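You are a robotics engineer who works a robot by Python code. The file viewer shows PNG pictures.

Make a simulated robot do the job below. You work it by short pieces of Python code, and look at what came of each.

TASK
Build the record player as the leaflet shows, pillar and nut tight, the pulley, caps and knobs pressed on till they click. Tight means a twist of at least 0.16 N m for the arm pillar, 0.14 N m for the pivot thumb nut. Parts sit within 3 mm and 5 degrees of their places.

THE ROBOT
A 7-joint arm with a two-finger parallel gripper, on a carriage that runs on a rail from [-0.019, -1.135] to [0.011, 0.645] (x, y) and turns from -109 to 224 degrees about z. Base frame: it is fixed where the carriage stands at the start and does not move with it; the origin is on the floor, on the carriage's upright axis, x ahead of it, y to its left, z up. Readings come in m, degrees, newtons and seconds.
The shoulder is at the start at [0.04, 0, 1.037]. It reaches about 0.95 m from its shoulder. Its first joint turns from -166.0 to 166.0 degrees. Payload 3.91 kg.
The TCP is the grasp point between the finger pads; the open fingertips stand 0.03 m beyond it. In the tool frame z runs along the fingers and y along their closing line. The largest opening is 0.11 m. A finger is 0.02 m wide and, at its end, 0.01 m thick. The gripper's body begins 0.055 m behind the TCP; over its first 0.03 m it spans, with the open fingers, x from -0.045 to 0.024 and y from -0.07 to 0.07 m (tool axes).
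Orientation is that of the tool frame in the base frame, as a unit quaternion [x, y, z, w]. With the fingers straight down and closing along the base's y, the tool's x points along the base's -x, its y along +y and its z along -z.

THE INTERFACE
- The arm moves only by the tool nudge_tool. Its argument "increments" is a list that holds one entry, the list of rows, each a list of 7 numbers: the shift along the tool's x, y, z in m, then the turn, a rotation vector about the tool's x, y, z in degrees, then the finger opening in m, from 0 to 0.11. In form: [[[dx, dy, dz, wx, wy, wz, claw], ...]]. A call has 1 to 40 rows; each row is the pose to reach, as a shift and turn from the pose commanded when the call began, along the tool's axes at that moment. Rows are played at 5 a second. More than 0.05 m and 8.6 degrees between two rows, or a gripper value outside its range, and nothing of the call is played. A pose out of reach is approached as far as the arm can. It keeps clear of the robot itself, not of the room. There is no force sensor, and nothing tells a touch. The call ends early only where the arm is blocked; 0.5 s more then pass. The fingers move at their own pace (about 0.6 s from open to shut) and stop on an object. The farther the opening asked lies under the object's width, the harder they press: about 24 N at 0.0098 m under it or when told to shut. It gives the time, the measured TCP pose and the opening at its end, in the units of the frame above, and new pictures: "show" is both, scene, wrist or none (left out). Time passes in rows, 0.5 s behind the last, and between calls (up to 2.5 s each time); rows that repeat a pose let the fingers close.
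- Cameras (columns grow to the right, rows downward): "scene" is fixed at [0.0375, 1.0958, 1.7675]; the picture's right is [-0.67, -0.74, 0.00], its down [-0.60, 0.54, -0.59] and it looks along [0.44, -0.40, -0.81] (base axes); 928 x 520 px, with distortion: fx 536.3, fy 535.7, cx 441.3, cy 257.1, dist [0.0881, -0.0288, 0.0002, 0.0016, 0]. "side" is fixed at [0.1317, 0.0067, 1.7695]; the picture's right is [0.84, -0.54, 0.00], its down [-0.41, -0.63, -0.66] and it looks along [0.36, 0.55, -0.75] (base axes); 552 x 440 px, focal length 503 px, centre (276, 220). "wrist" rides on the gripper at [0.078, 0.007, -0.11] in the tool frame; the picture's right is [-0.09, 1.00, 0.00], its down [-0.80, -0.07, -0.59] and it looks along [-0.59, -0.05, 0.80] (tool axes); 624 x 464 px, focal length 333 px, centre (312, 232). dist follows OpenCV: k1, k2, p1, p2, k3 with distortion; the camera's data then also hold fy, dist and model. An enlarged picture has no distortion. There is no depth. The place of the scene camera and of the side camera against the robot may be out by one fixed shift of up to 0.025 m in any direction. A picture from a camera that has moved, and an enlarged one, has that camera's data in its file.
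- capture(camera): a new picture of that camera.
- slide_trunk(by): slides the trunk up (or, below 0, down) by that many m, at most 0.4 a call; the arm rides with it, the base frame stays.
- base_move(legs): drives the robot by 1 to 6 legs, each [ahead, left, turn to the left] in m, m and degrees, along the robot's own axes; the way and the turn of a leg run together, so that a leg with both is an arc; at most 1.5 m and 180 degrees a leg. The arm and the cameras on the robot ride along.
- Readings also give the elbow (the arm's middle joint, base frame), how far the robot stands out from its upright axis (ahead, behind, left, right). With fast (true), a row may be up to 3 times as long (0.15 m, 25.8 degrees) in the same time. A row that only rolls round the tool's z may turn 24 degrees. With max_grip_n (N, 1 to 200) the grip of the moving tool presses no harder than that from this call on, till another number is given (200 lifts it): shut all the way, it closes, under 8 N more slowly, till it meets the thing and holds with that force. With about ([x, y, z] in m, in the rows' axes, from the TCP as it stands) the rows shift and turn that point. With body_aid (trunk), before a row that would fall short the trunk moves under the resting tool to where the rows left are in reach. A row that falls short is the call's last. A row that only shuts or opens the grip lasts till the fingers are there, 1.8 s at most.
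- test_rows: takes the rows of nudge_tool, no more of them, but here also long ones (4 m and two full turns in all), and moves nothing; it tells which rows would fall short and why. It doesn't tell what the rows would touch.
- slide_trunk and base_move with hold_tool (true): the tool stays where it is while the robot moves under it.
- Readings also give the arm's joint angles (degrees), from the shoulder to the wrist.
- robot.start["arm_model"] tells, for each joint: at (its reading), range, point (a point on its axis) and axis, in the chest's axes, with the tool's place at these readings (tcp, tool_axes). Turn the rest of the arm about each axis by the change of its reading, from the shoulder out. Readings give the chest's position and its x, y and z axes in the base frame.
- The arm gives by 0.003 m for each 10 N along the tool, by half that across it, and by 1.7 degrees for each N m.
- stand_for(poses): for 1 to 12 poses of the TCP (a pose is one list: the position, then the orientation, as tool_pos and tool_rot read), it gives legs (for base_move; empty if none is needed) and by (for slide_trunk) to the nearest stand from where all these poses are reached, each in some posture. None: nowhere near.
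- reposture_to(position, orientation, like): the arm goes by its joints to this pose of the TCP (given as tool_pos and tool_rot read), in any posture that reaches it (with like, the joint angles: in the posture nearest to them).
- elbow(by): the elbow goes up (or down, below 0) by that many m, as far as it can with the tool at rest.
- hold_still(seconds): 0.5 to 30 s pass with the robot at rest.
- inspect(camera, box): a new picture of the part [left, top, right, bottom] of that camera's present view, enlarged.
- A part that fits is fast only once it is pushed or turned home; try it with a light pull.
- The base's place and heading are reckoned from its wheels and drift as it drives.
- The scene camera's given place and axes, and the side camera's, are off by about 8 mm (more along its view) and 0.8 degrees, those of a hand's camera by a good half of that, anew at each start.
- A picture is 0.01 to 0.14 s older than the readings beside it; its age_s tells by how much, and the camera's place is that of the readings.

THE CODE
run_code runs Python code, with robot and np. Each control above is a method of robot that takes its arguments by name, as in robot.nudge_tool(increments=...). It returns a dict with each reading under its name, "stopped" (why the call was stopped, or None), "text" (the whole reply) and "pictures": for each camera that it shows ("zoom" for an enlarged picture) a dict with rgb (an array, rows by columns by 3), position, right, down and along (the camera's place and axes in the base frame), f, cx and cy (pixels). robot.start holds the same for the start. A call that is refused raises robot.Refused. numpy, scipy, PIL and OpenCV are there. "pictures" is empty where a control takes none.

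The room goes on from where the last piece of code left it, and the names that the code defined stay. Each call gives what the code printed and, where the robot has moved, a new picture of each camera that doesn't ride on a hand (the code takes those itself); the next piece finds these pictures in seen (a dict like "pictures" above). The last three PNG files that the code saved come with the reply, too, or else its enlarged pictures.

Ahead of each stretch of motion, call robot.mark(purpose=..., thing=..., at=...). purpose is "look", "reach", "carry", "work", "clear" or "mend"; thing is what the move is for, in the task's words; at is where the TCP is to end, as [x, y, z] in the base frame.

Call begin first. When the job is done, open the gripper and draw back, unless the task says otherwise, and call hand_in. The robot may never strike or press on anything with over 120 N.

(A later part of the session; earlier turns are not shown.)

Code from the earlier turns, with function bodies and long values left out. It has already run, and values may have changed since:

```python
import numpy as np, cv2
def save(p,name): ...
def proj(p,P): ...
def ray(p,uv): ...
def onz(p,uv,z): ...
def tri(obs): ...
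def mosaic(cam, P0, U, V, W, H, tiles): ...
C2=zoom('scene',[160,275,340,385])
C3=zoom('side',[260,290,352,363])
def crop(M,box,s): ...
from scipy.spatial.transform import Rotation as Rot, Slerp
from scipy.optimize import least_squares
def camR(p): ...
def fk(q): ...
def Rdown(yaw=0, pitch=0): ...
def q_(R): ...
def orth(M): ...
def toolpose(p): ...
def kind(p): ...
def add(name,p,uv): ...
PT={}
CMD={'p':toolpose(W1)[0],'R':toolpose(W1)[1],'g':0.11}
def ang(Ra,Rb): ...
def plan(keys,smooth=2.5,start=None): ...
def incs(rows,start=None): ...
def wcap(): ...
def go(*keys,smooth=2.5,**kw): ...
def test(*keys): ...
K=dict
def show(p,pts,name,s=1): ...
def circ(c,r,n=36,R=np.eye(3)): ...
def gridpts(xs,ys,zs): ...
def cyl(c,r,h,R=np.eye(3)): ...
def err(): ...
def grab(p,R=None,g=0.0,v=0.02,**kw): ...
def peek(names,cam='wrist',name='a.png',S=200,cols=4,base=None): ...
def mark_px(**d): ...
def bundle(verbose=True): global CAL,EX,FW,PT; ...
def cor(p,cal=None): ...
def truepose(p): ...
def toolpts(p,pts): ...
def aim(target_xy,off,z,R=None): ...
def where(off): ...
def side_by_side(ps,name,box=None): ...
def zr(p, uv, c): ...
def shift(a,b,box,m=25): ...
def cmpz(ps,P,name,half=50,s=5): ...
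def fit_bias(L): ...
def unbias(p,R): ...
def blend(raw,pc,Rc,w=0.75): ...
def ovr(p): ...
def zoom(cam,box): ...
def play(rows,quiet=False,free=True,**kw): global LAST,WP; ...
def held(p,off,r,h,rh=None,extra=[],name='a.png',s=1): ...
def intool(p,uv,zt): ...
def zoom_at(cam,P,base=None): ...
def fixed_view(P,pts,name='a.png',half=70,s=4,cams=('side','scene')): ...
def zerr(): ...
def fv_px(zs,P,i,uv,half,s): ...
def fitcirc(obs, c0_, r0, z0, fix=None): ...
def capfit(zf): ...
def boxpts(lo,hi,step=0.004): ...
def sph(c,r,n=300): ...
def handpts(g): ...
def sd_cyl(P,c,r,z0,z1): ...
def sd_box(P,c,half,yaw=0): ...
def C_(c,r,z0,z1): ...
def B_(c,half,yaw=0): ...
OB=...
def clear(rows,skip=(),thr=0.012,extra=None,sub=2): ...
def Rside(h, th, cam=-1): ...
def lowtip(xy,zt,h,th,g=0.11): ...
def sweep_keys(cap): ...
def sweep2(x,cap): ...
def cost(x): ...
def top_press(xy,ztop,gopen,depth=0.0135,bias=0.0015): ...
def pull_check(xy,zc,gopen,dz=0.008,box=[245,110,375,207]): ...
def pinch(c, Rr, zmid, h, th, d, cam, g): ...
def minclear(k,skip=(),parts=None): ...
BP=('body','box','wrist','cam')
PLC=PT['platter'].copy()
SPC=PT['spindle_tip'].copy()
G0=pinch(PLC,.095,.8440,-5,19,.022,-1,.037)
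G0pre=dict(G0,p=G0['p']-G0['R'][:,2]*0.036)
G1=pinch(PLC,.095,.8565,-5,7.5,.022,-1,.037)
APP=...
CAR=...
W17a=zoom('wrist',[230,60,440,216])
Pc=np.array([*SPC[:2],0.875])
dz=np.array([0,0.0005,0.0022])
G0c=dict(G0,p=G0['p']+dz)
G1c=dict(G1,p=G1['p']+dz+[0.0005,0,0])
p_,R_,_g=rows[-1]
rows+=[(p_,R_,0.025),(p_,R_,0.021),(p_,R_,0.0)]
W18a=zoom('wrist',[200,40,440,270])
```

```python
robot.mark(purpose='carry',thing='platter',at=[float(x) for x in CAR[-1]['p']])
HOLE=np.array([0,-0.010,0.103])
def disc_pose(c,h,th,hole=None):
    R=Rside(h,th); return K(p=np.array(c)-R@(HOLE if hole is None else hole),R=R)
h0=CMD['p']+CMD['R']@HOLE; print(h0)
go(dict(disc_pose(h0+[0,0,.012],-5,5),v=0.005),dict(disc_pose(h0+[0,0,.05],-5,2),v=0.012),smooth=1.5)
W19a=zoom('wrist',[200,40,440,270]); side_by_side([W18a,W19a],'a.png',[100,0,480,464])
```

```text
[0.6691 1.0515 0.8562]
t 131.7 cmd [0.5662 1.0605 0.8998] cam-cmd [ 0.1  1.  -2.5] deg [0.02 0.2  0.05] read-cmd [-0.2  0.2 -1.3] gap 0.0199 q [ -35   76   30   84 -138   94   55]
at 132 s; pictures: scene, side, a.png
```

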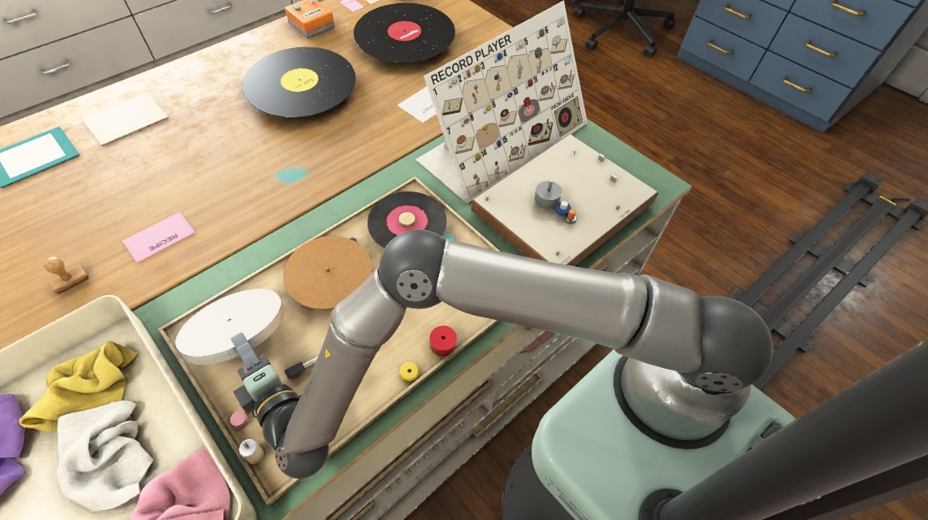

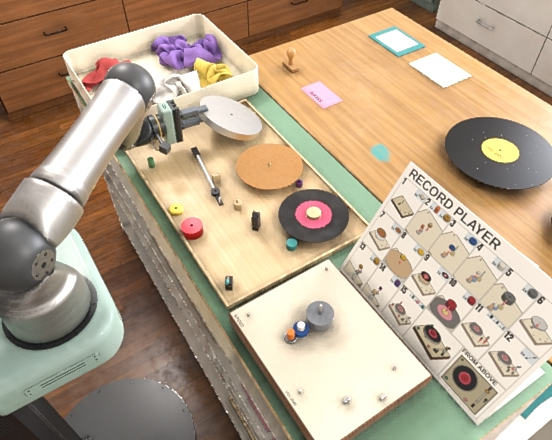

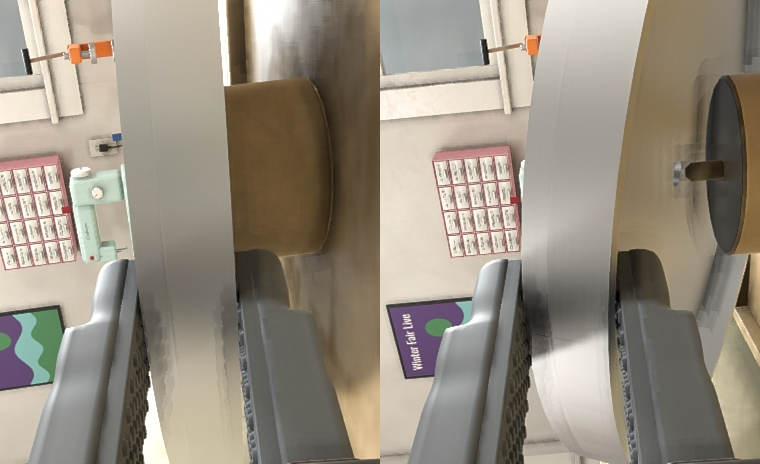

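```python
Z1=zoom('side',[185,82,277,155]); Z2=zoom('scene',[160,280,315,367]); save(Z1,'a.png'); save(Z2,'b.png')
Z3=zoom('wrist',[290,70,440,270]); save(Z3,'c.png')
```

```text
at 132 s; pictures: a.png, b.png, c.png
```

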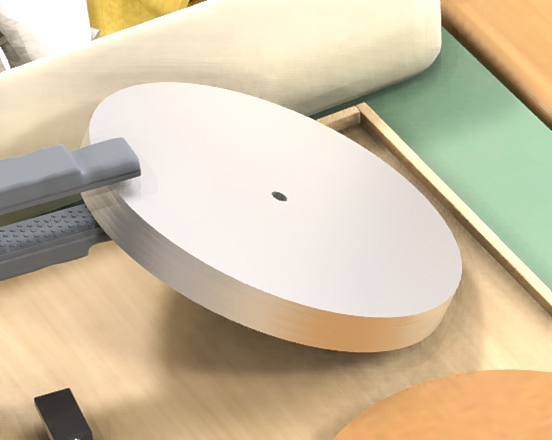

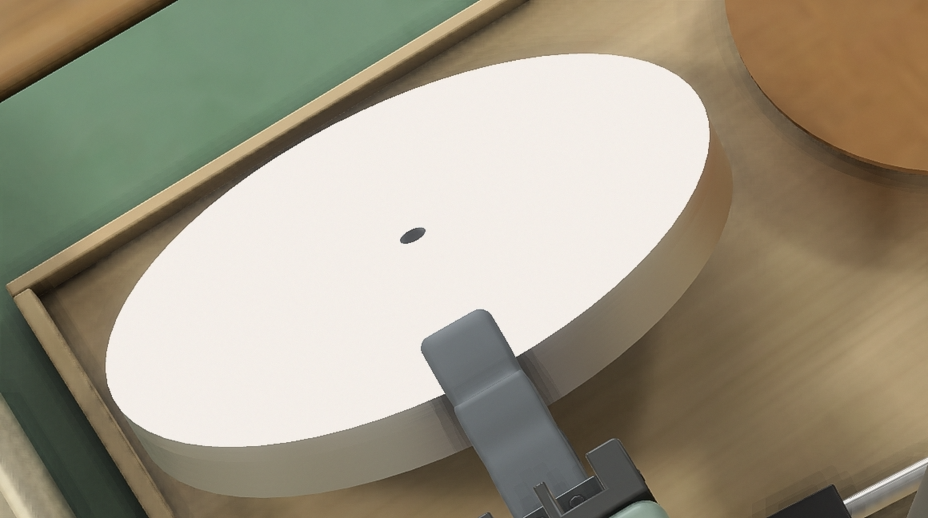

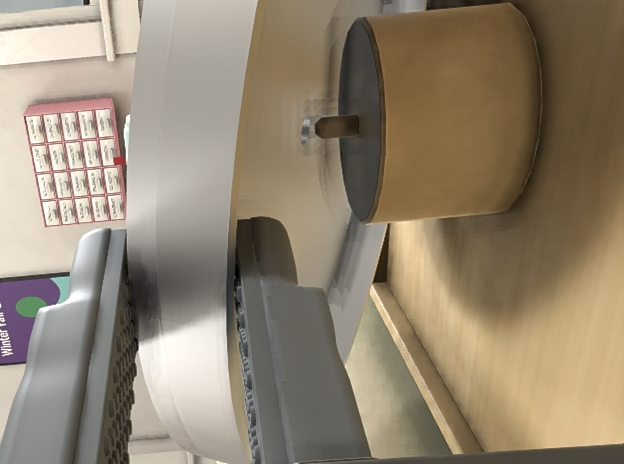

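```python
def fitdisc(hole_obs,rim_obs,Rr,n0=(0,0)):
    c=tri([(cor(p),uv) for p,uv in hole_obs])
    def RR(x): return Rot.from_rotvec([x[0],x[1],0]).as_matrix()
    def res(x):
        out=[]
        for p,uv in rim_obs:
            P=proj(cor(p),circ(c[0],Rr,720,RR(x))); d=np.linalg.norm(P-uv,axis=1); i=d.argmin()
            tng=P[(i+1)%720]-P[i-1]; tng/=np.linalg.norm(tng); e=np.array(uv)-P[i]; out.append(tng[0]*e[1]-tng[1]*e[0])
        return out
    s=least_squares(res,np.array(n0,float)+1e-3,diff_step=1e-3); n=RR(s.x)[:,2]
    print('hole',c[0],'miss',np.round(np.array(c[1])*1000,2),'tilt',np.round(np.degrees(np.arccos(n[2])),1),'toward',np.round(np.degrees(np.arctan2(n[1],n[0])),0),'res',np.round(s.fun,1))
    return c[0],n
hc,hn=fitdisc([(Z1,(279,196)),(Z2,(412.5,235.5))],[(Z1,(168,82)),(Z1,(462,264)),(Z1,(385,317)),(Z2,(105,368)),(Z2,(590,54)),(Z2,(710,125)),(Z2,(232,447))],.095,(0,.4))
u=np.array([hn[0],hn[1],0]); u/=np.linalg.norm(u); u=u-hn*(u@hn); u/=np.linalg.norm(u)
print('hole bottom',hc-0.006*hn,'peg',PLC,'far skirt bottom',hc+0.095*u-0.02*hn,'near skirt bottom',hc-0.095*u-0.02*hn,'near top',hc-0.095*u)
t,R=toolpose(WP); t=CMD['p']+[0,0,-0.0022]
print('in tool: near bottom',CMD['R'].T@(hc-0.095*u-0.02*hn-t),'near top',CMD['R'].T@(hc-0.095*u-t))
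print('plate underside over stand far edge',((np.array([PLC[0]+.028,PLC[1]-.002,.8447])-(hc-0.006*hn))@hn))
```

```text
hole [0.6671 1.0503 0.8652] miss [0.16 0.16] tilt 26.0 toward -12.0 res [-1.   0.1 -0.5  0.6  0.   1.2 -0.5]
hole bottom [0.6645 1.0508 0.8598] peg [0.6681 1.051  0.8509] far skirt bottom [0.7422 1.035  0.8056] near skirt bottom [0.5748 1.0691 0.8888] near top [0.5834 1.0674 0.9067]
in tool: near bottom [-0.0093  0.0086  0.0081] near top [-0.0083 -0.0097  0.0162]
plate underside over stand far edge 0.00016113791706541585
at 132 s; pictures: none, as the robot has not moved
```

```python
robot.mark(purpose='mend',thing='platter, deeper grip',at=[0.60,1.057,0.89])
Bw=CMD['p']+CMD['R']@np.array([0,0.00995,0.008])
def atB(B,h,th,g,d):
    R=Rside(h,th); return K(p=np.array(B)-R@np.array([0,g/2,0.03-d]),R=R,g=g)
k1=atB(Bw,-5,6,0.024,0.022); k2=atB(Bw,-5,11,0.028,0.026); k3=atB(Bw,-5,16,0.028,0.034); k4=atB(Bw,-5,17,0.028,0.061)
rows=[(k1['p'],k1['R'],0.024),(k2['p'],k2['R'],0.028)]+plan([dict(k3,v=0.006),dict(k4,v=0.007)],smooth=1,start=k2)
clear(rows,skip=['platter']); play(rows)
Z1=zoom('side',[185,82,277,155]); Z2=zoom('scene',[160,280,315,367]); save(Z1,'a.png'); save(Z2,'b.png')
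Z3=zoom('wrist',[230,60,440,270]); save(Z3,'c.png')
```

```text
all clear | rows 9
t 133.7 cmd [0.6074 1.0569 0.8939] cam-cmd [-1.9  0.1 -3.1] deg [-0.27  0.17 -0.14] read-cmd [-0.8  0.9 -1.6] gap 0.0285 q [ -30   74   35   82 -132   79   47]
at 134 s; pictures: scene, side, a.png, b.png, c.png
```

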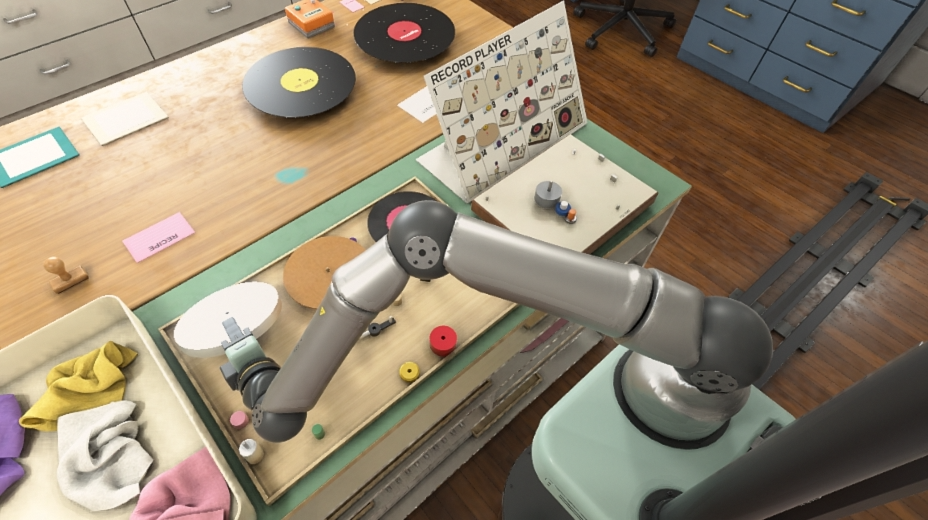

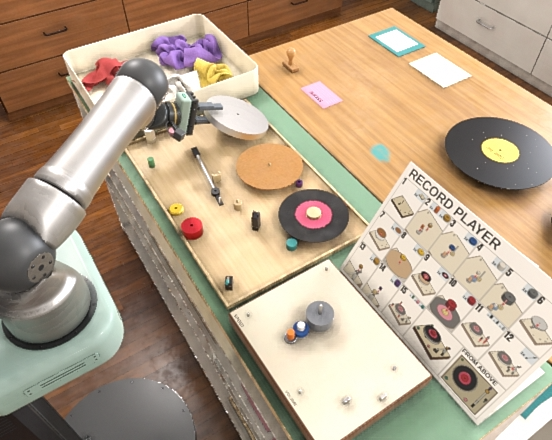

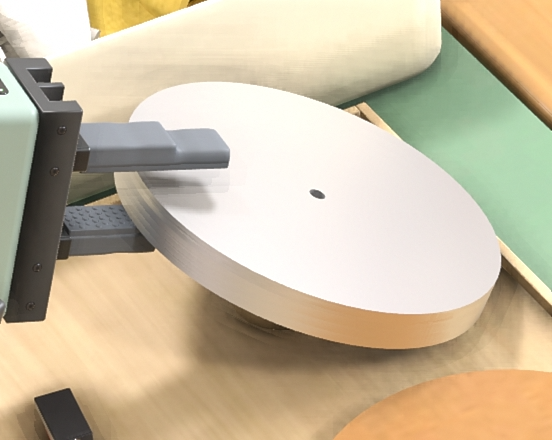

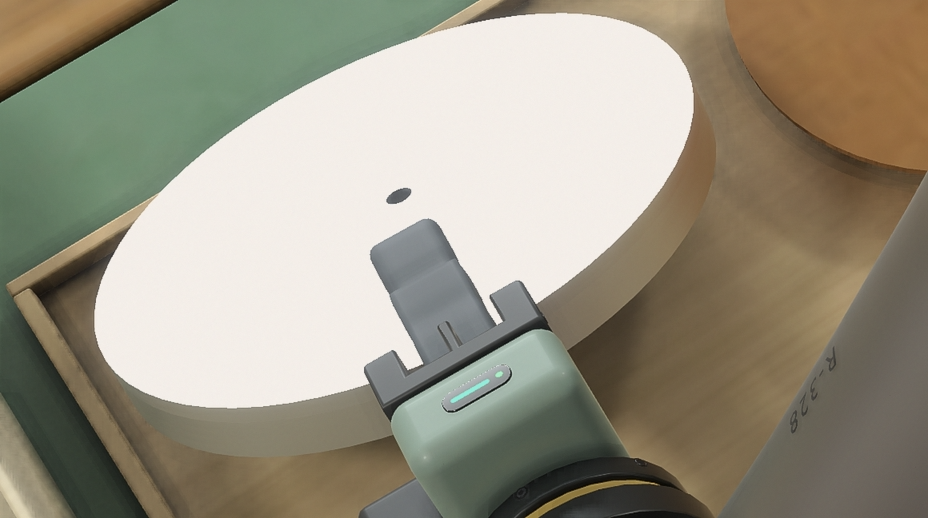

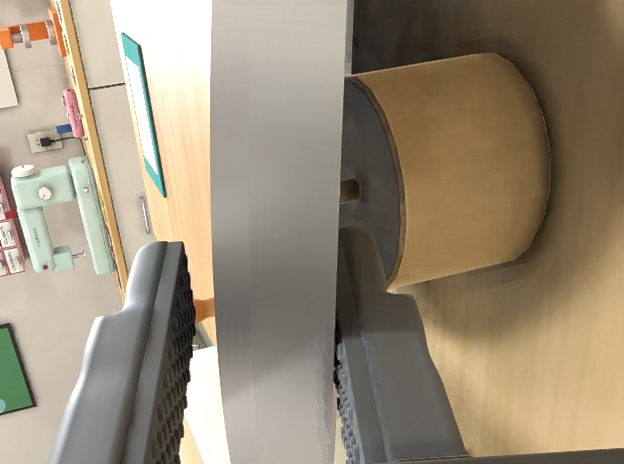

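```python
hc,hn=fitdisc([(Z1,(317,194)),(Z2,(398.5,195.5))],[(Z1,(207,82)),(Z1,(501,258)),(Z1,(420,314)),(Z2,(94,328)),(Z2,(565,13)),(Z2,(694,98)),(Z2,(232,408))],.095,(0,.4))
def platter_report():
    u=np.array([np.cos(np.radians(-5)),np.sin(np.radians(-5)),0]); u=u-hn*(u@hn); u/=np.linalg.norm(u)
    t=CMD['p']+[-0.0008,0,-0.0023]
    print('far skirt bottom',hc+0.095*u-0.02*hn,'near bottom',hc-0.095*u-0.02*hn,'in tool',CMD['R'].T@(hc-0.095*u-0.02*hn-t),'hole in tool',CMD['R'].T@(hc-t))
platter_report()
print('far rim inner x at y=1.04', onz(cor(C2),(300,110),.811), onz(cor(Z2),(130,222),.811))
```

```text
hole [0.6856 1.0464 0.8612] miss [0.25 0.25] tilt 23.6 toward -12.0 res [-1.2 -0.2  0.1  0.9  0.2  0.4 -0.4]
far skirt bottom [0.7648 1.0425 0.8052] near bottom [0.5908 1.0536 0.8806] in tool [ 0.0046  0.0151 -0.0116] hole in tool [0.0036 0.0058 0.085 ]
far rim inner x at y=1.04 [0.7679 1.0451 0.811 ] [0.7724 1.1161 0.811 ]
at 134 s; pictures: none, as the robot has not moved
```

```python
Bw=CMD['p']+CMD['R']@np.array([0,0.014,-0.0116])
k5=atB(Bw,-7,17,0.028,0.061); k6=atB(Bw,-7,15,0.0205,0.061)
rows=plan([dict(k5,v=0.006)],smooth=1)+[((k5['p']+k6['p'])/2,Rside(-7,16),0.024),(k6['p'],k6['R'],0.0),(k6['p'],k6['R'],0.0)]
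clear(rows,skip=['platter']); play(rows)
Z3=zoom('wrist',[230,60,440,270])
robot.mark(purpose='carry',thing='platter',at=[0.47,0.44,0.90])
go(K(p=CMD['p']+[-0.006,0,0.02],R=Rside(-7,8),v=0.008,w=3),K(p=CMD['p']+[-0.012,0,0.05],R=Rside(-7,-2),v=0.012,w=4),smooth=1.5)
Z1=zoom('side',[185,72,277,145]); Z2=zoom('scene',[150,275,305,372]); save(Z1,'a.png'); save(Z2,'b.png')
Z4=zoom('wrist',[230,60,440,270]); side_by_side([Z3,Z4],'c.png',[130,0,560,464])
```

```text
all clear | rows 8
t 135.4 cmd [0.6247 1.0542 0.8858] cam-cmd [-0.3  0.9 -3.4] deg [0.02 0.35 0.05] read-cmd [-0.3 -0.1 -2.8] gap 0.02 q [ -30   76   34   78 -132   79   46]
t 137.3 cmd [0.6127 1.0542 0.9358] cam-cmd [-1.3  2.4 -3.3] deg [0.14 0.33 0.07] read-cmd [-0.5  1.6 -1.5] gap 0.02 q [ -34   75   29   79 -139   92   52]
at 137 s; pictures: scene, side, a.png, b.png, c.png
```

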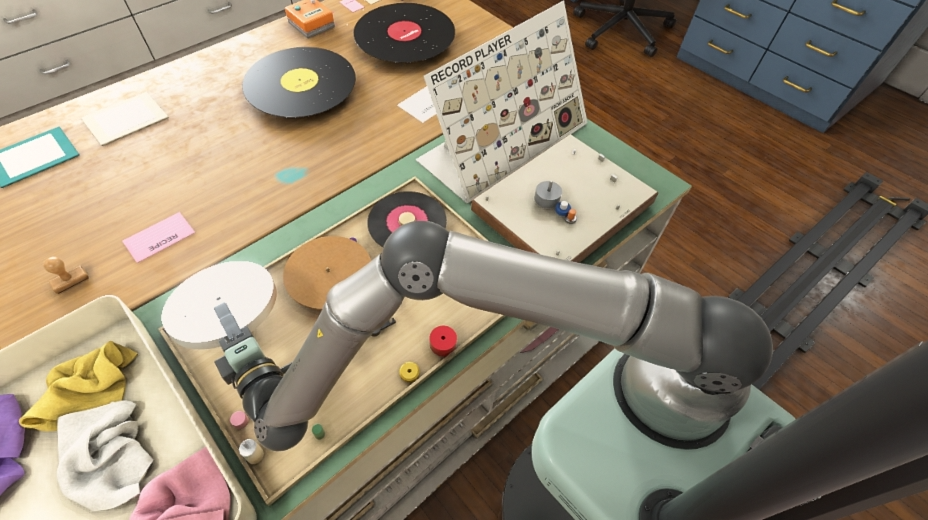

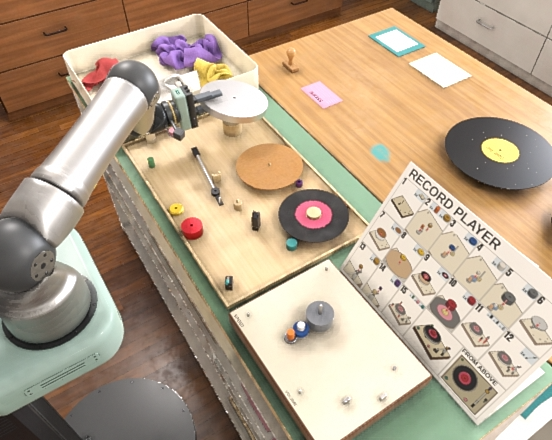

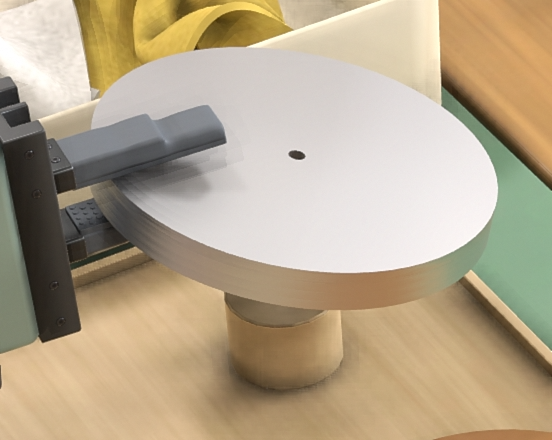

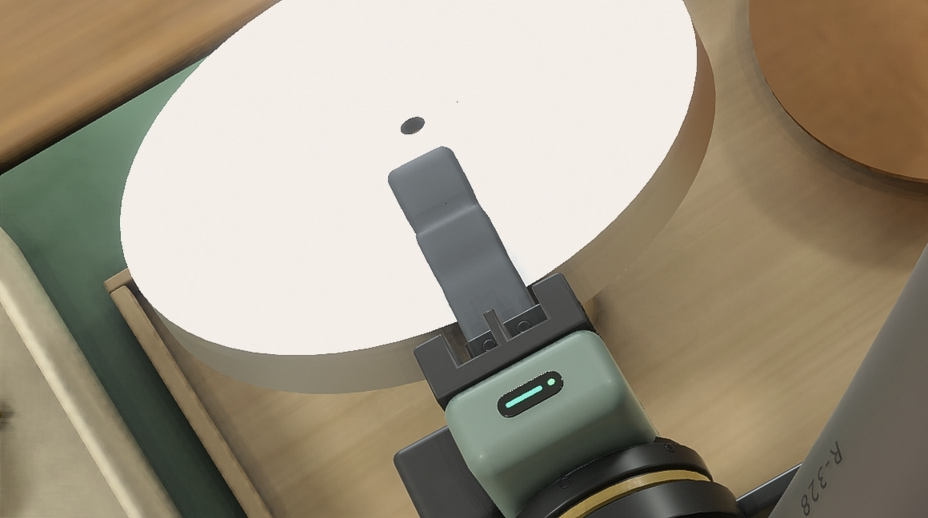

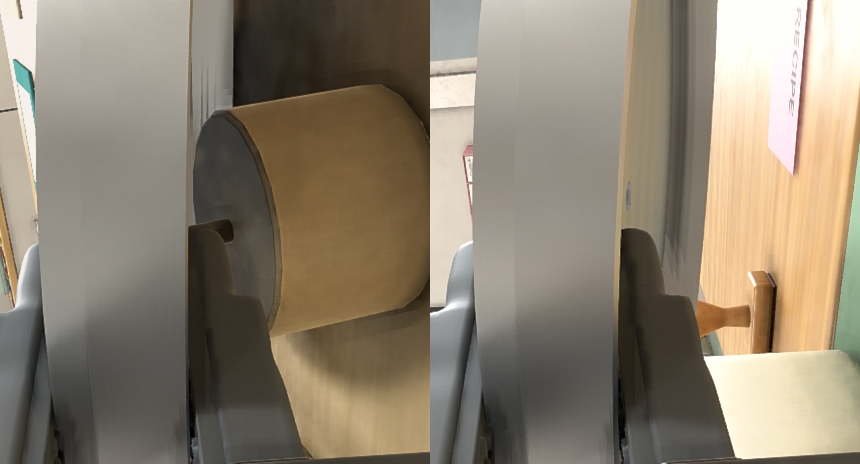

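```python
hc,hn=fitdisc([(Z1,(297,155)),(Z2,(412.5,125.5))],[(Z1,(233,47)),(Z1,(498,190)),(Z1,(345,273)),(Z2,(120,228)),(Z2,(697,55)),(Z2,(300,355))],.095,(0,.2))
t=CMD['p']+[-0.0008,0.0015,-0.0024]; HOLE=CMD['R'].T@(hc-t); NH=CMD['R'].T@hn; print(HOLE,NH,np.degrees(np.arcsin(NH[2])),np.degrees(np.arcsin(NH[0])))
def platter_pts(hole,n):
    z=n; x=np.cross([0,0,1.],z); x/=np.linalg.norm(x); Rz=np.stack([x,np.cross(z,x),z],1)
    return np.vstack([circ(hole,.095,90,Rz),circ(hole-0.02*n,.095,90,Rz)])
PP={'disc':platter_pts(HOLE,NH)}
OB.pop('platter'); OB['pstand']=C_(PLC,.028,.8,.8447)
for h in (-78,-84):
  for th in (-11,-8,-5):
    for zt in (0.920,0.908,0.902,0.896):
        k=dict(disc_pose([*SPC[:2],zt],h,th),g=0.02); print(h,th,zt,np.round(k['p'][2],4),minclear(k,skip=['spindle']),end=' | ')
    print()
```

```text
hole [0.6783 1.0456 0.9212] miss [0.14 0.14] tilt 12.3 toward -11.0 res [-0.7  0.1 -0.1  0.8  0.4 -0.1]
[0.0019 0.0145 0.0667] [ 0.0149 -0.9691  0.2462] 14.25251009418503 0.8563007941433207
-78 -11 0.92 0.9215 9 body/plinth | -78 -11 0.908 0.9095 -2 body/plinth | -78 -11 0.902 0.9035 -7 body/plinth | -78 -11 0.896 0.8975 -12 body/plinth | 
-78 -8 0.92 0.9251 16 body/plinth | -78 -8 0.908 0.9131 4 body/plinth | -78 -8 0.902 0.9071 -2 body/plinth | -78 -8 0.896 0.9011 -7 body/plinth | 
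-78 -5 0.92 0.9287 23 body/plinth | -78 -5 0.908 0.9167 11 body/plinth | -78 -5 0.902 0.9107 5 body/plinth | -78 -5 0.896 0.9047 -1 body/plinth | 
-84 -11 0.92 0.9215 10 body/plinth | -84 -11 0.908 0.9095 -1 body/plinth | -84 -11 0.902 0.9035 -6 body/plinth | -84 -11 0.896 0.8975 -9 body/plinth | 
-84 -8 0.92 0.9251 16 body/plinth | -84 -8 0.908 0.9131 5 body/plinth | -84 -8 0.902 0.9071 -1 body/plinth | -84 -8 0.896 0.9011 -6 body/plinth | 
-84 -5 0.92 0.9287 23 body/plinth | -84 -5 0.908 0.9167 11 body/plinth | -84 -5 0.902 0.9107 5 body/plinth | -84 -5 0.896 0.9047 -0 body/plinth |
at 137 s; pictures: none, as the robot has not moved
```

```python
CAR=[disc_pose([0.665,1.0,0.955],-12,-4),disc_pose([0.62,0.85,0.965],-25,-4),disc_pose([0.54,0.56,0.965],-62,-6),disc_pose([*SPC[:2],0.958],-80,-9),dict(disc_pose([*SPC[:2],0.934],-80,-10),v=0.012)]
for k in CAR[:4]: k['v']=0.03; k['w']=5
rows=plan(CAR,smooth=3); clear([(p,R,0.02) for p,R,g in rows],extra=PP)
END=[disc_pose([*SPC[:2],0.910],-80,-9)]
rows2=rows+plan(END,start=dict(CAR[-1],g=0.0))
tx=robot.test_rows(increments=incs(rows2))['text']; print(len(rows2),tx)
if 'every row' in tx:
    play(rows)
    Z1=zoom('side',[262,262,382,358]); Z2=zoom('scene',[470,140,640,235]); save(Z1,'a.png'); save(Z2,'b.png')
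    Z3=zoom('wrist',[290,100,440,250]); save(Z3,'c.png')
```

```text
all clear | rows 27
30 every row is in reach
t 142.9 cmd [0.4751 0.4478 0.9367] cam-cmd [ 0.7  1.1 -2.7] deg [ 0.28 -0.01  0.04] read-cmd [ 0.1  1.4 -0.1] gap 0.02 q [ -9  64  -5 117 -93  95  91]
at 143 s; pictures: scene, side, a.png, b.png, c.png
```

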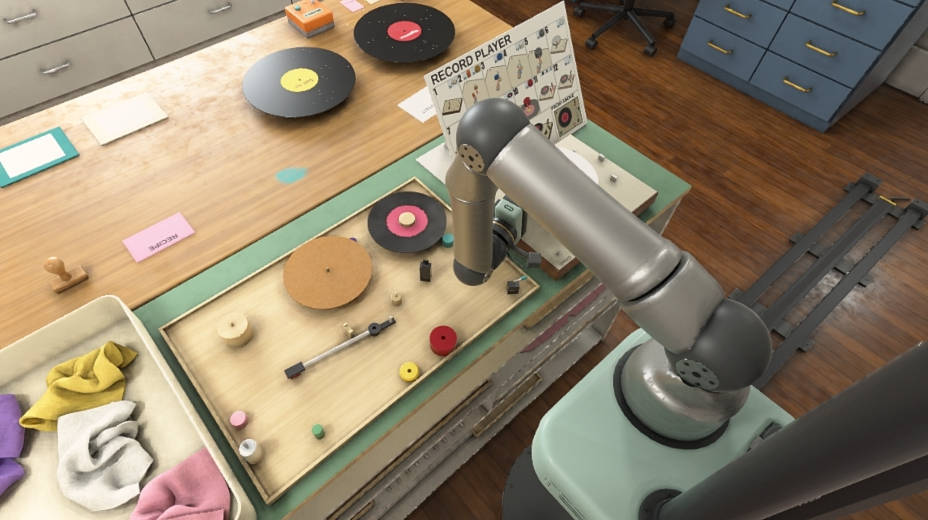

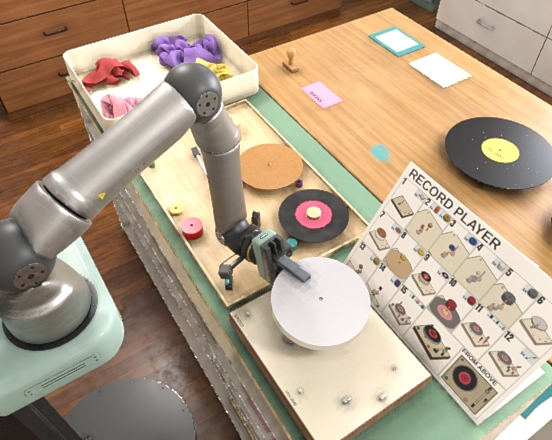

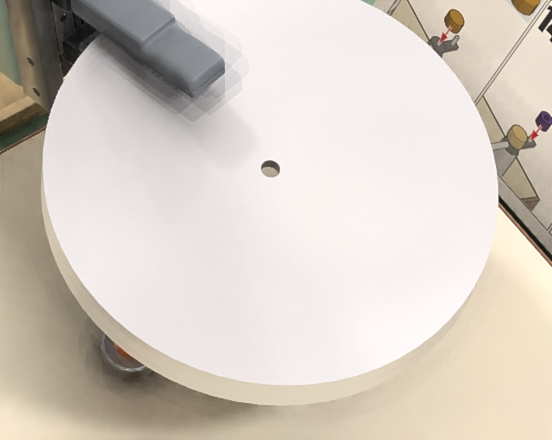

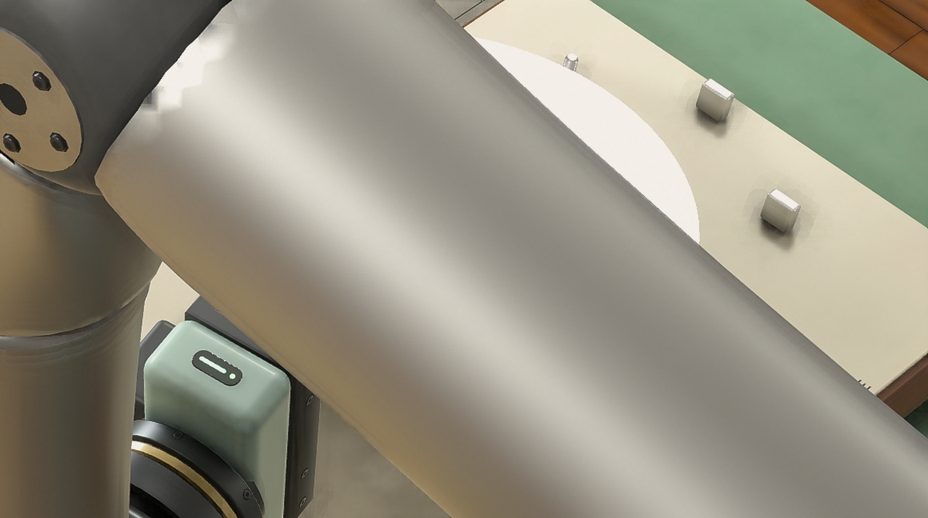

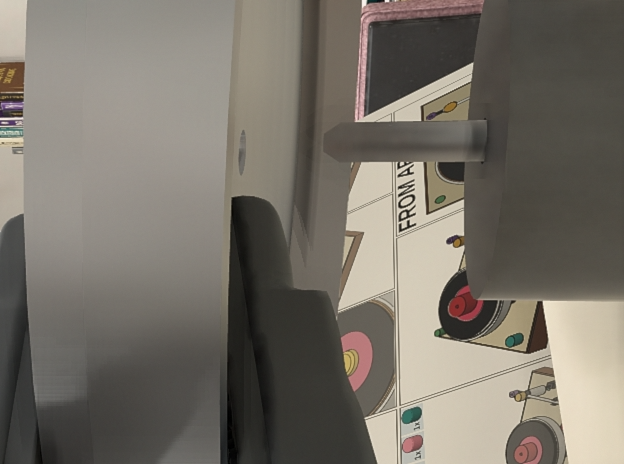

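```python
def rel_fix(p,uv,P):
    # shift the wrist picture's place so that known point P falls on uv
    q=cor(p); d=ray(q,uv); v=P-q['position']; q['position']=q['position']+(v-d*(v@d)); return q
def hole_solve(Zs,uv_top,Zw,uv_bot,uv_tip,thick,n):
    qw=rel_fix(Zw,uv_tip,SPC); qw['position']=qw['position']+n*thick
    X,res=tri([(cor(Zs),uv_top),(qw,uv_bot)])
    print('hole top',X,'miss',np.round(np.array(res)*1000,2),'bottom - spindle mm',np.round((X-n*thick-SPC)*1000,1)); return X
n=CMD['R']@NH
X=hole_solve(Z1,(270.5,168.7),Z3,(242.5,152),(322,142),0.006,n)
print('side cam spindle check',onz(cor(C3),(364,94),SPC[2])-SPC)
show(Z1,[(circ(X,.095,120,Rot.from_rotvec(np.cross([0,0,1],n)).as_matrix()),(255,0,0))],'a.png',s=1.5)
```

```text
hole top [0.4853 0.3827 0.9319] miss [0.21 0.21] bottom - spindle mm [ 0.3  2.8 14.2]
side cam spindle check [-0.0001 -0.0001  0.    ]
at 143 s; pictures: a.png
```

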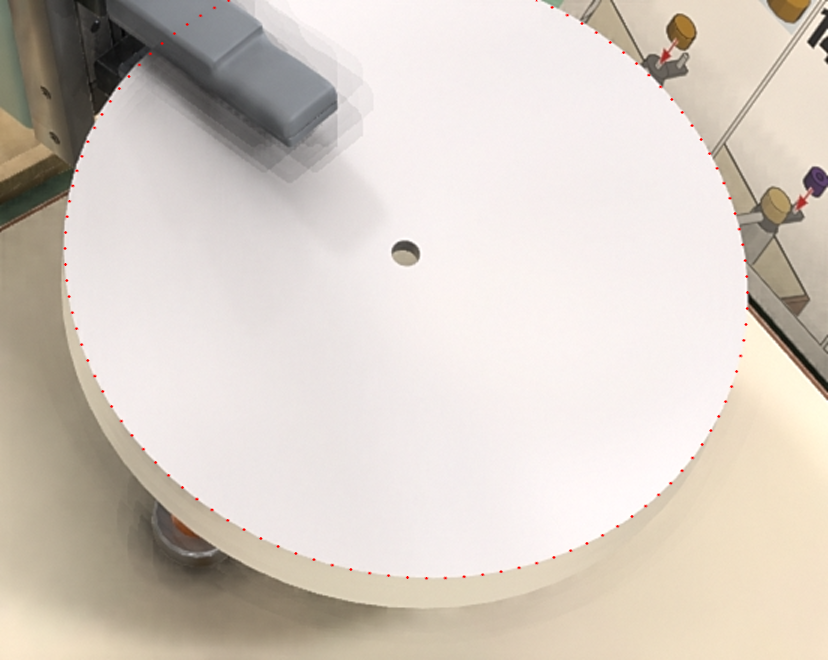

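```python
hx=np.array([SPC[0]-0.0003,SPC[1]-0.0026])
go(dict(disc_pose([*hx,0.9225],-80,-10),v=0.006),dict(disc_pose([*hx,0.9125],-80,-9),v=0.003),smooth=1.2,free=False)
Z1=zoom('side',[275,270,367,343]); Z3=zoom('wrist',[290,100,440,250]); save(Z1,'a.png'); save(Z3,'c.png')
```

```text
t 144.6 cmd [0.4748 0.4451 0.9164] cam-cmd [ 1.4  0.7 -0.9] deg [-0.29  0.24  0.21] read-cmd [-0.2 -0.1 -0.4] gap 0.02 q [ -9  66  -5 115 -93  95  92]
at 145 s; pictures: scene, side, a.png, c.png
```

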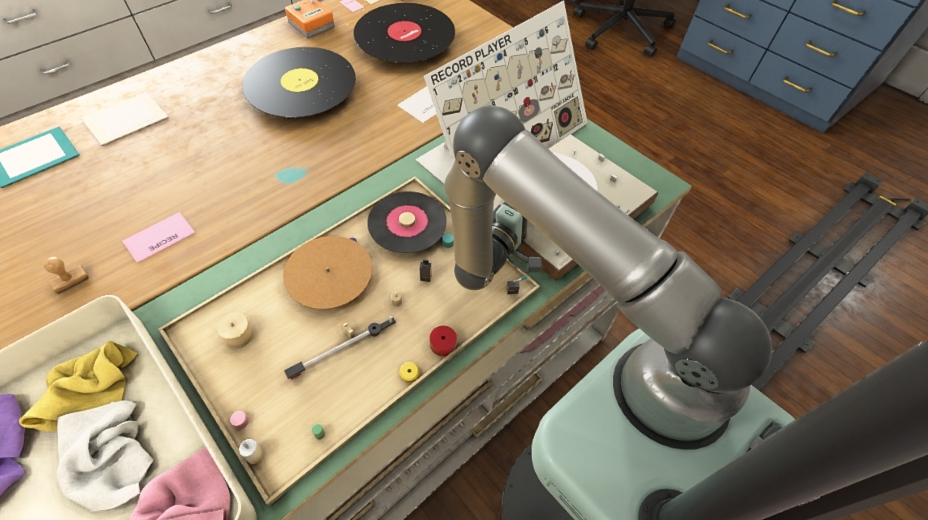

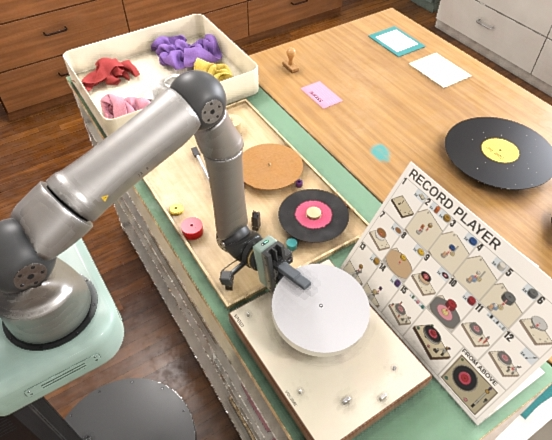

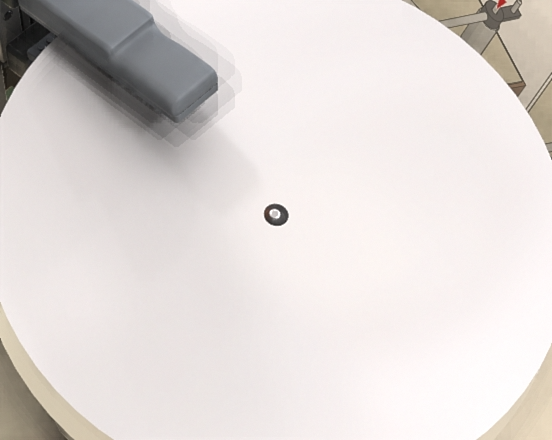

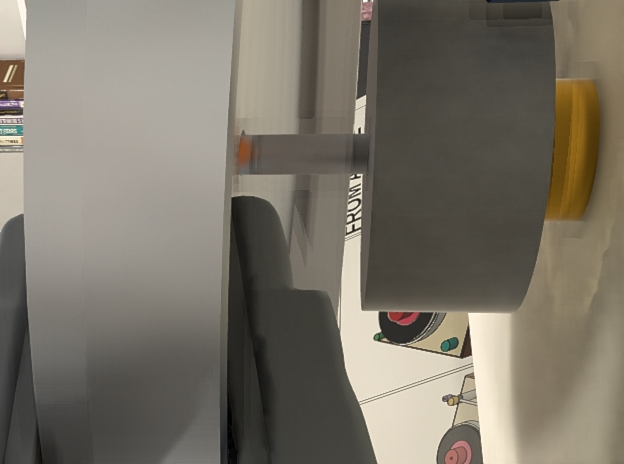

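```python
k1=disc_pose([*hx,0.9068],-80,-7)
B1=k1['p']+k1['R']@np.array([0,0.01,-0.0303]); print(B1)
rows=plan([dict(k1,v=0.003)],smooth=1)
hv=np.array([np.cos(np.radians(-80)),np.sin(np.radians(-80)),0])
N=9
for i in range(1,N+1):
    f=i/N; g=0.02+0.056*f
    k=atB(B1+[0,0,(0.8685-B1[2])*f]+hv*0.0015*f,-80,-7*(1-f),g,0.0603); rows.append((k['p'],k['R'],g))
clear([(p-[0,0,.001],R,max(g,0.02)) for p,R,g in rows],skip=['spindle']); play(rows,free=False)
Z1=zoom('side',[275,270,367,343]); Z3=zoom('wrist',[290,60,500,250]); save(Z1,'a.png'); save(Z3,'c.png')
```

```text
[0.4698 0.4734 0.8995]
body/plinth 4.0@2; f+/hub2 4.5@11; f+/plinth 5.0@11 | rows 12
t 147.4 cmd [0.4754 0.442  0.9065] cam-cmd [ 0.8  2.1 -1.3] deg [-0.07  0.22  0.22] read-cmd [ 0.5  0.8 -1. ] gap 0.0756 q [ -7  63  -3 118 -95  88  90]
at 147 s; pictures: scene, side, a.png, c.png
```

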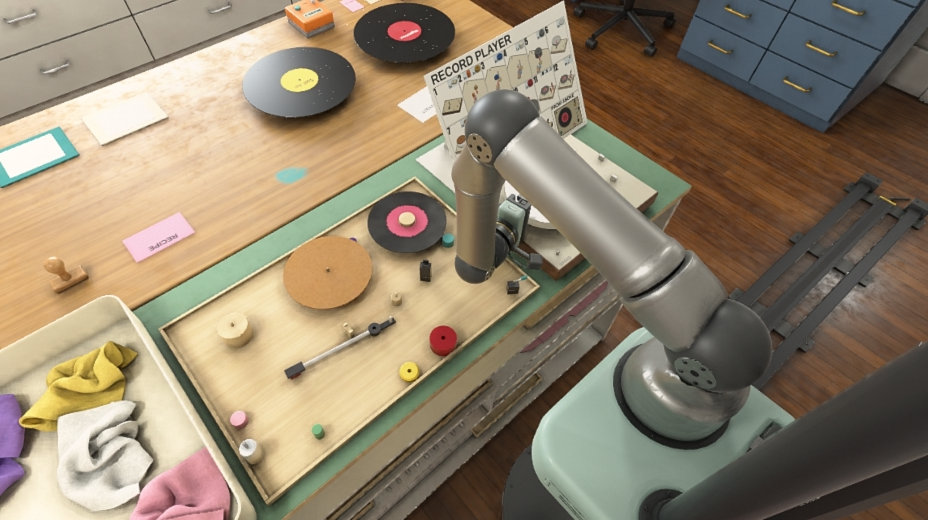

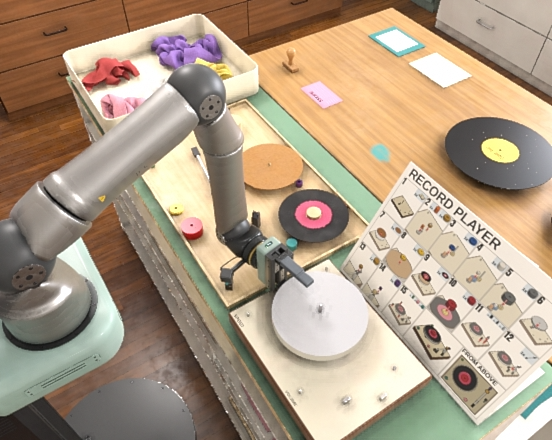

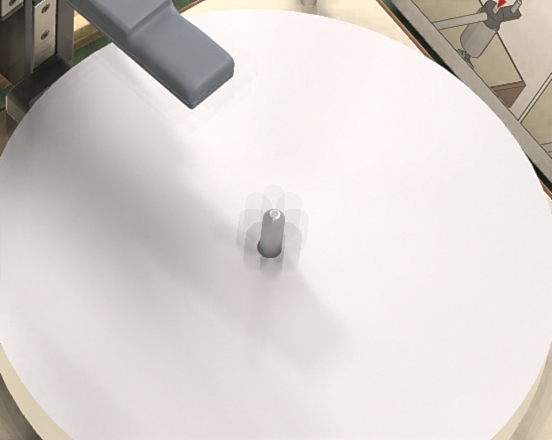

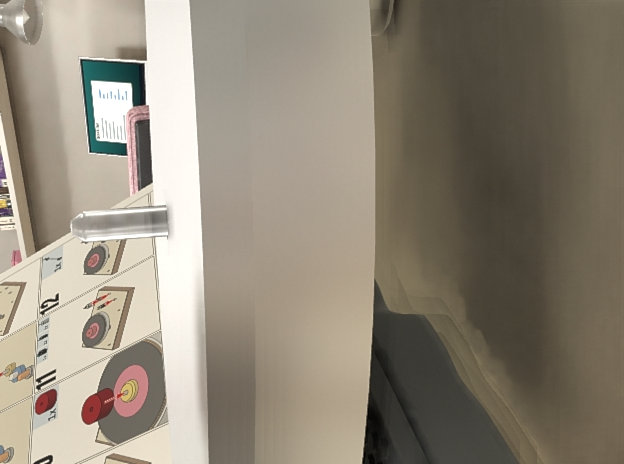

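```python
OB['platter2']=C_(SPC,.0952,.8695,.8897)
MC=PT['mat'].copy()
for h in (-60,-52,-45,-38,-30):
    a=pinch(MC,.090,.8365,h,22,.018,-1,.02); hv=np.array([np.cos(np.radians(h)),np.sin(np.radians(h)),0])
    print(h,minclear(dict(a,p=a['p']-hv*0.028),parts=BP),'|',minclear(a,parts=BP),'|',minclear(pinch(MC,.089,.8515,h,10,.018,-1,.02),parts=BP),'|',minclear(a,parts=['f+'],skip=['mat']))
```

```text
-60 -3 body/head | 5 body/head | 2 body/head | 6 f+/floor
-52 -6 body/head | 1 body/head | -4 body/head | 6 f+/floor
-45 -6 body/head | -1 body/tube | -4 body/head | 6 f+/floor
-38 -4 body/tube | -4 body/tube | -4 body/tube | 6 f+/floor
-30 8 body/floor | -4 body/tube | -4 body/tube | 6 f+/floor
at 147 s; pictures: none, as the robot has not moved
```

```python
for h in (-46,-41,-36,-31):
    a=pinch(MC,.090,.8365,h,31,.018,-1,.02); hv=np.array([np.cos(np.radians(h)),np.sin(np.radians(h)),0])
    b=pinch(MC,.0885,.862,h,12,.018,-1,.02)
    print(h,minclear(dict(a,p=a['p']-hv*0.026),parts=BP),'|',minclear(a,parts=BP),'|',minclear(b,parts=BP),'|',minclear(a,parts=['f+'],skip=['mat']))
h=-38; hv=np.array([np.cos(np.radians(h)),np.sin(np.radians(h)),0]); dz=np.array([0,0,0.002])
M0=pinch(MC,.090,.8365+.002,h,31,.018,-1,.02); M0pre=dict(M0,p=M0['p']-hv*0.028+[0,0,0.001]); M1=pinch(MC,.0885,.862+.002,h,12,.018,-1,.02)
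RET=[K(p=CMD['p']-CMD['R'][:,2]*0.068,v=0.018),K(p=CMD['p']-CMD['R'][:,2]*0.10+[0,0,0.04],R=Rside(-76,6))]
APP=[K(p=[0.53,0.80,0.935],R=Rside(-52,24),g=0.02),K(p=M0pre['p']-hv*0.01+[0,0,0.04],R=Rside(h,31),v=0.035),dict(M0pre,v=0.014)]
rows=plan(RET+APP); clear(rows,skip=['spindle'])
HM=np.array([0,-0.0015,0.102])
CARM=[disc_pose([0.66,0.84,0.90],-40,6,HM),disc_pose([0.55,0.56,0.945],-66,4,HM),disc_pose([*SPC[:2],0.935],-80,4,HM),disc_pose([*SPC[:2],0.90],-80,4,HM)]
test(*RET,*APP,M0,M1,*CARM)
```

```text
-46 3 body/head | 9 body/tube | 8 body/head | 5 f+/floor
-41 3 body/head | 8 body/tube | 8 body/tube | 5 f+/floor
-36 8 body/tube | 8 body/tube | 6 body/tube | 5 f+/floor
-31 12 body/tube | 8 body/tube | 6 body/tube | 5 f+/floor
f+/platter2 -2.1@4; body/plinth 6.0@0; f+/plinth 6.0@0; f+/floor 8.2@21; f+/hub2 8.5@0; body/head 9.8@21; body/tube 10.6@21; f-/mat 11.8@21 | rows 22
38 every row is in reach
at 147 s; pictures: scene, side
```

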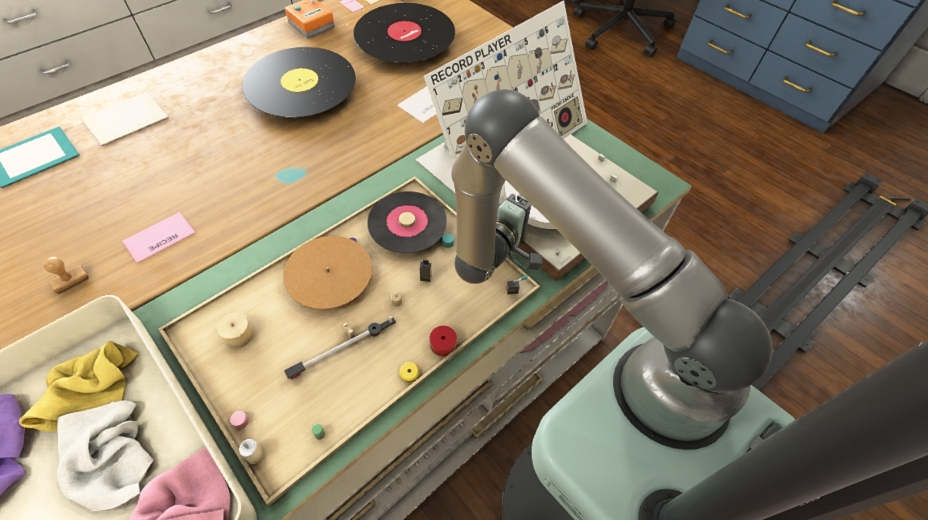

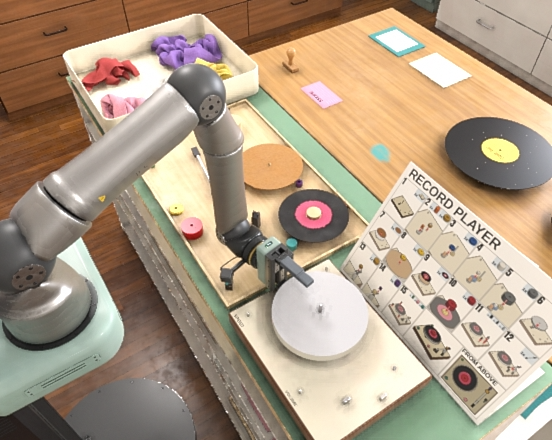

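```python
h=-36; hv=np.array([np.cos(np.radians(h)),np.sin(np.radians(h)),0])
M0=pinch(MC,.090,.8365+.002,h,31,.018,-1,.02); M0pre=dict(M0,p=M0['p']-hv*0.028+[0,0,0.001]); M1=pinch(MC,.0885,.862+.002,h,12,.018,-1,.02)
RET=[K(p=CMD['p']-CMD['R'][:,2]*0.085,v=0.018),K(p=CMD['p']-CMD['R'][:,2]*0.125+[0,0,0.035],R=Rside(-76,6))]
APP=[K(p=[0.53,0.80,0.935],R=Rside(-52,24),g=0.02),K(p=M0pre['p']-hv*0.01+[0,0,0.04],R=Rside(h,31),v=0.035),dict(M0pre,v=0.014)]
rows=plan(RET+APP); clear(rows,skip=['spindle'])
robot.mark(purpose='reach',thing='cork mat',at=[float(x) for x in M0['p']])
play(rows)
Wm=zoom('wrist',[230,60,440,216])
show(Wm,[(circ([*MC[:2],.826],.0902,360),(0,255,0)),(circ([*MC[:2],.8292],.0902,360),(255,0,0))],'a.png')
Z1=zoom('side',[262,262,382,358]); show(Z1,[(circ([*SPC[:2],.8897],.095,120),(255,0,0))],'b.png')
```

```text
f+/platter2 1.0@0; body/plinth 6.0@0; f+/plinth 6.0@0; f+/floor 8.2@21; f+/hub2 8.4@0; body/tube 10.8@21; f-/mat 11.8@21 | rows 22
t 152.0 cmd [0.5605 0.919  0.8457] cam-cmd [ 0.2  0.3 -2.1] deg [-0.07  0.01 -0.13] read-cmd [ 1.2  1.3 -1.6] gap 0.0195 q [-31  68  24  90 -97  77  61]
at 152 s; pictures: scene, side, a.png, b.png
```

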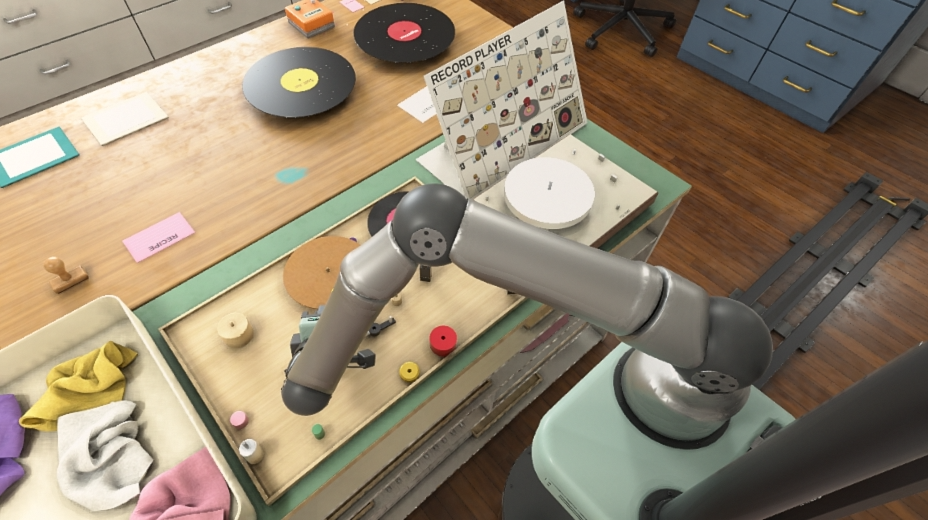

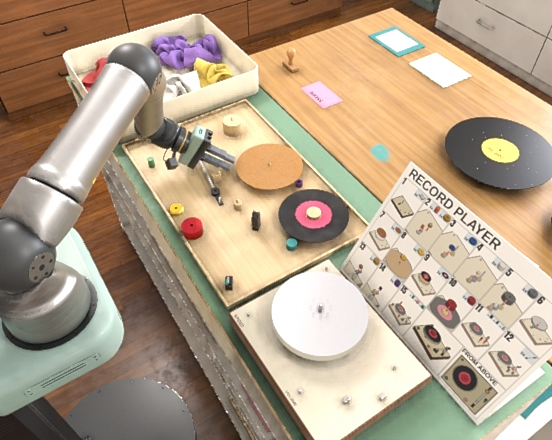

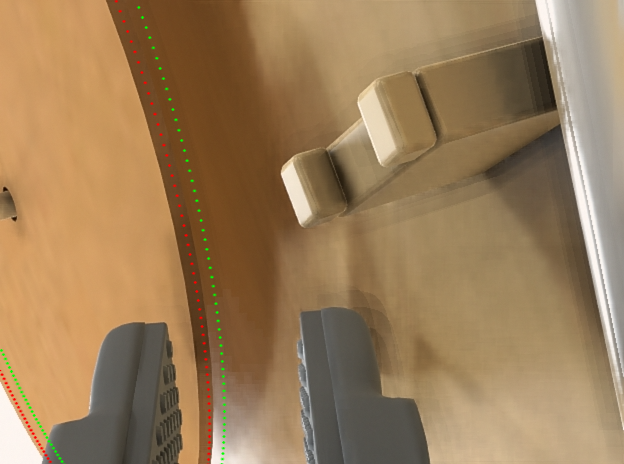

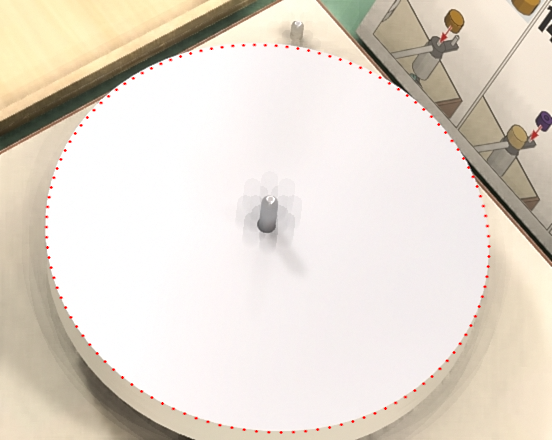

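```python
rows=plan([dict(M0,v=0.01),dict(M1,v=0.006,w=4)],smooth=1.2)
p_,R_,_g=rows[-1]
rows[-2]=(rows[-2][0],rows[-2][1],0.016); rows[-1]=(p_,R_,0.012)
rows+=[(p_,R_,0.008),(p_,R_,0.0)]
play(rows)
Wm=zoom('wrist',[230,60,440,216]); save(Wm,'a.png')
robot.mark(purpose='carry',thing='cork mat',at=[0.467,0.481,0.905])
h0=CMD['p']+CMD['R']@HM
go(dict(disc_pose(h0+[0,0,0.03],-36,8,HM),v=0.012),disc_pose([0.64,0.78,0.92],-44,5,HM),disc_pose([0.54,0.53,0.95],-68,4,HM),disc_pose([*SPC[:2],0.947],-80,4,HM),dict(disc_pose([*SPC[:2],0.929],-80,4,HM),v=0.012),smooth=3)
Z1=zoom('side',[262,262,382,358]); save(Z1,'b.png'); Z3=zoom('wrist',[250,50,400,200]); save(Z3,'c.png')
```

```text
t 155.0 cmd [0.5832 0.9025 0.8665] cam-cmd [-0.3  0.5 -3.6] deg [-0.1   0.24 -0.06] read-cmd [ 0.5 -0.  -1.3] gap 0.0022 q [ -37   71   15   87 -102   87   64]
t 158.9 cmd [0.4674 0.4806 0.9346] cam-cmd [-1.   1.5 -0.1] deg [-0.02 -0.03  0.42] read-cmd [0.1 0.9 1.1] gap 0.0022 q [ -8  56   2 122 -91  88  88]
at 159 s; pictures: scene, side, a.png, b.png, c.png
```

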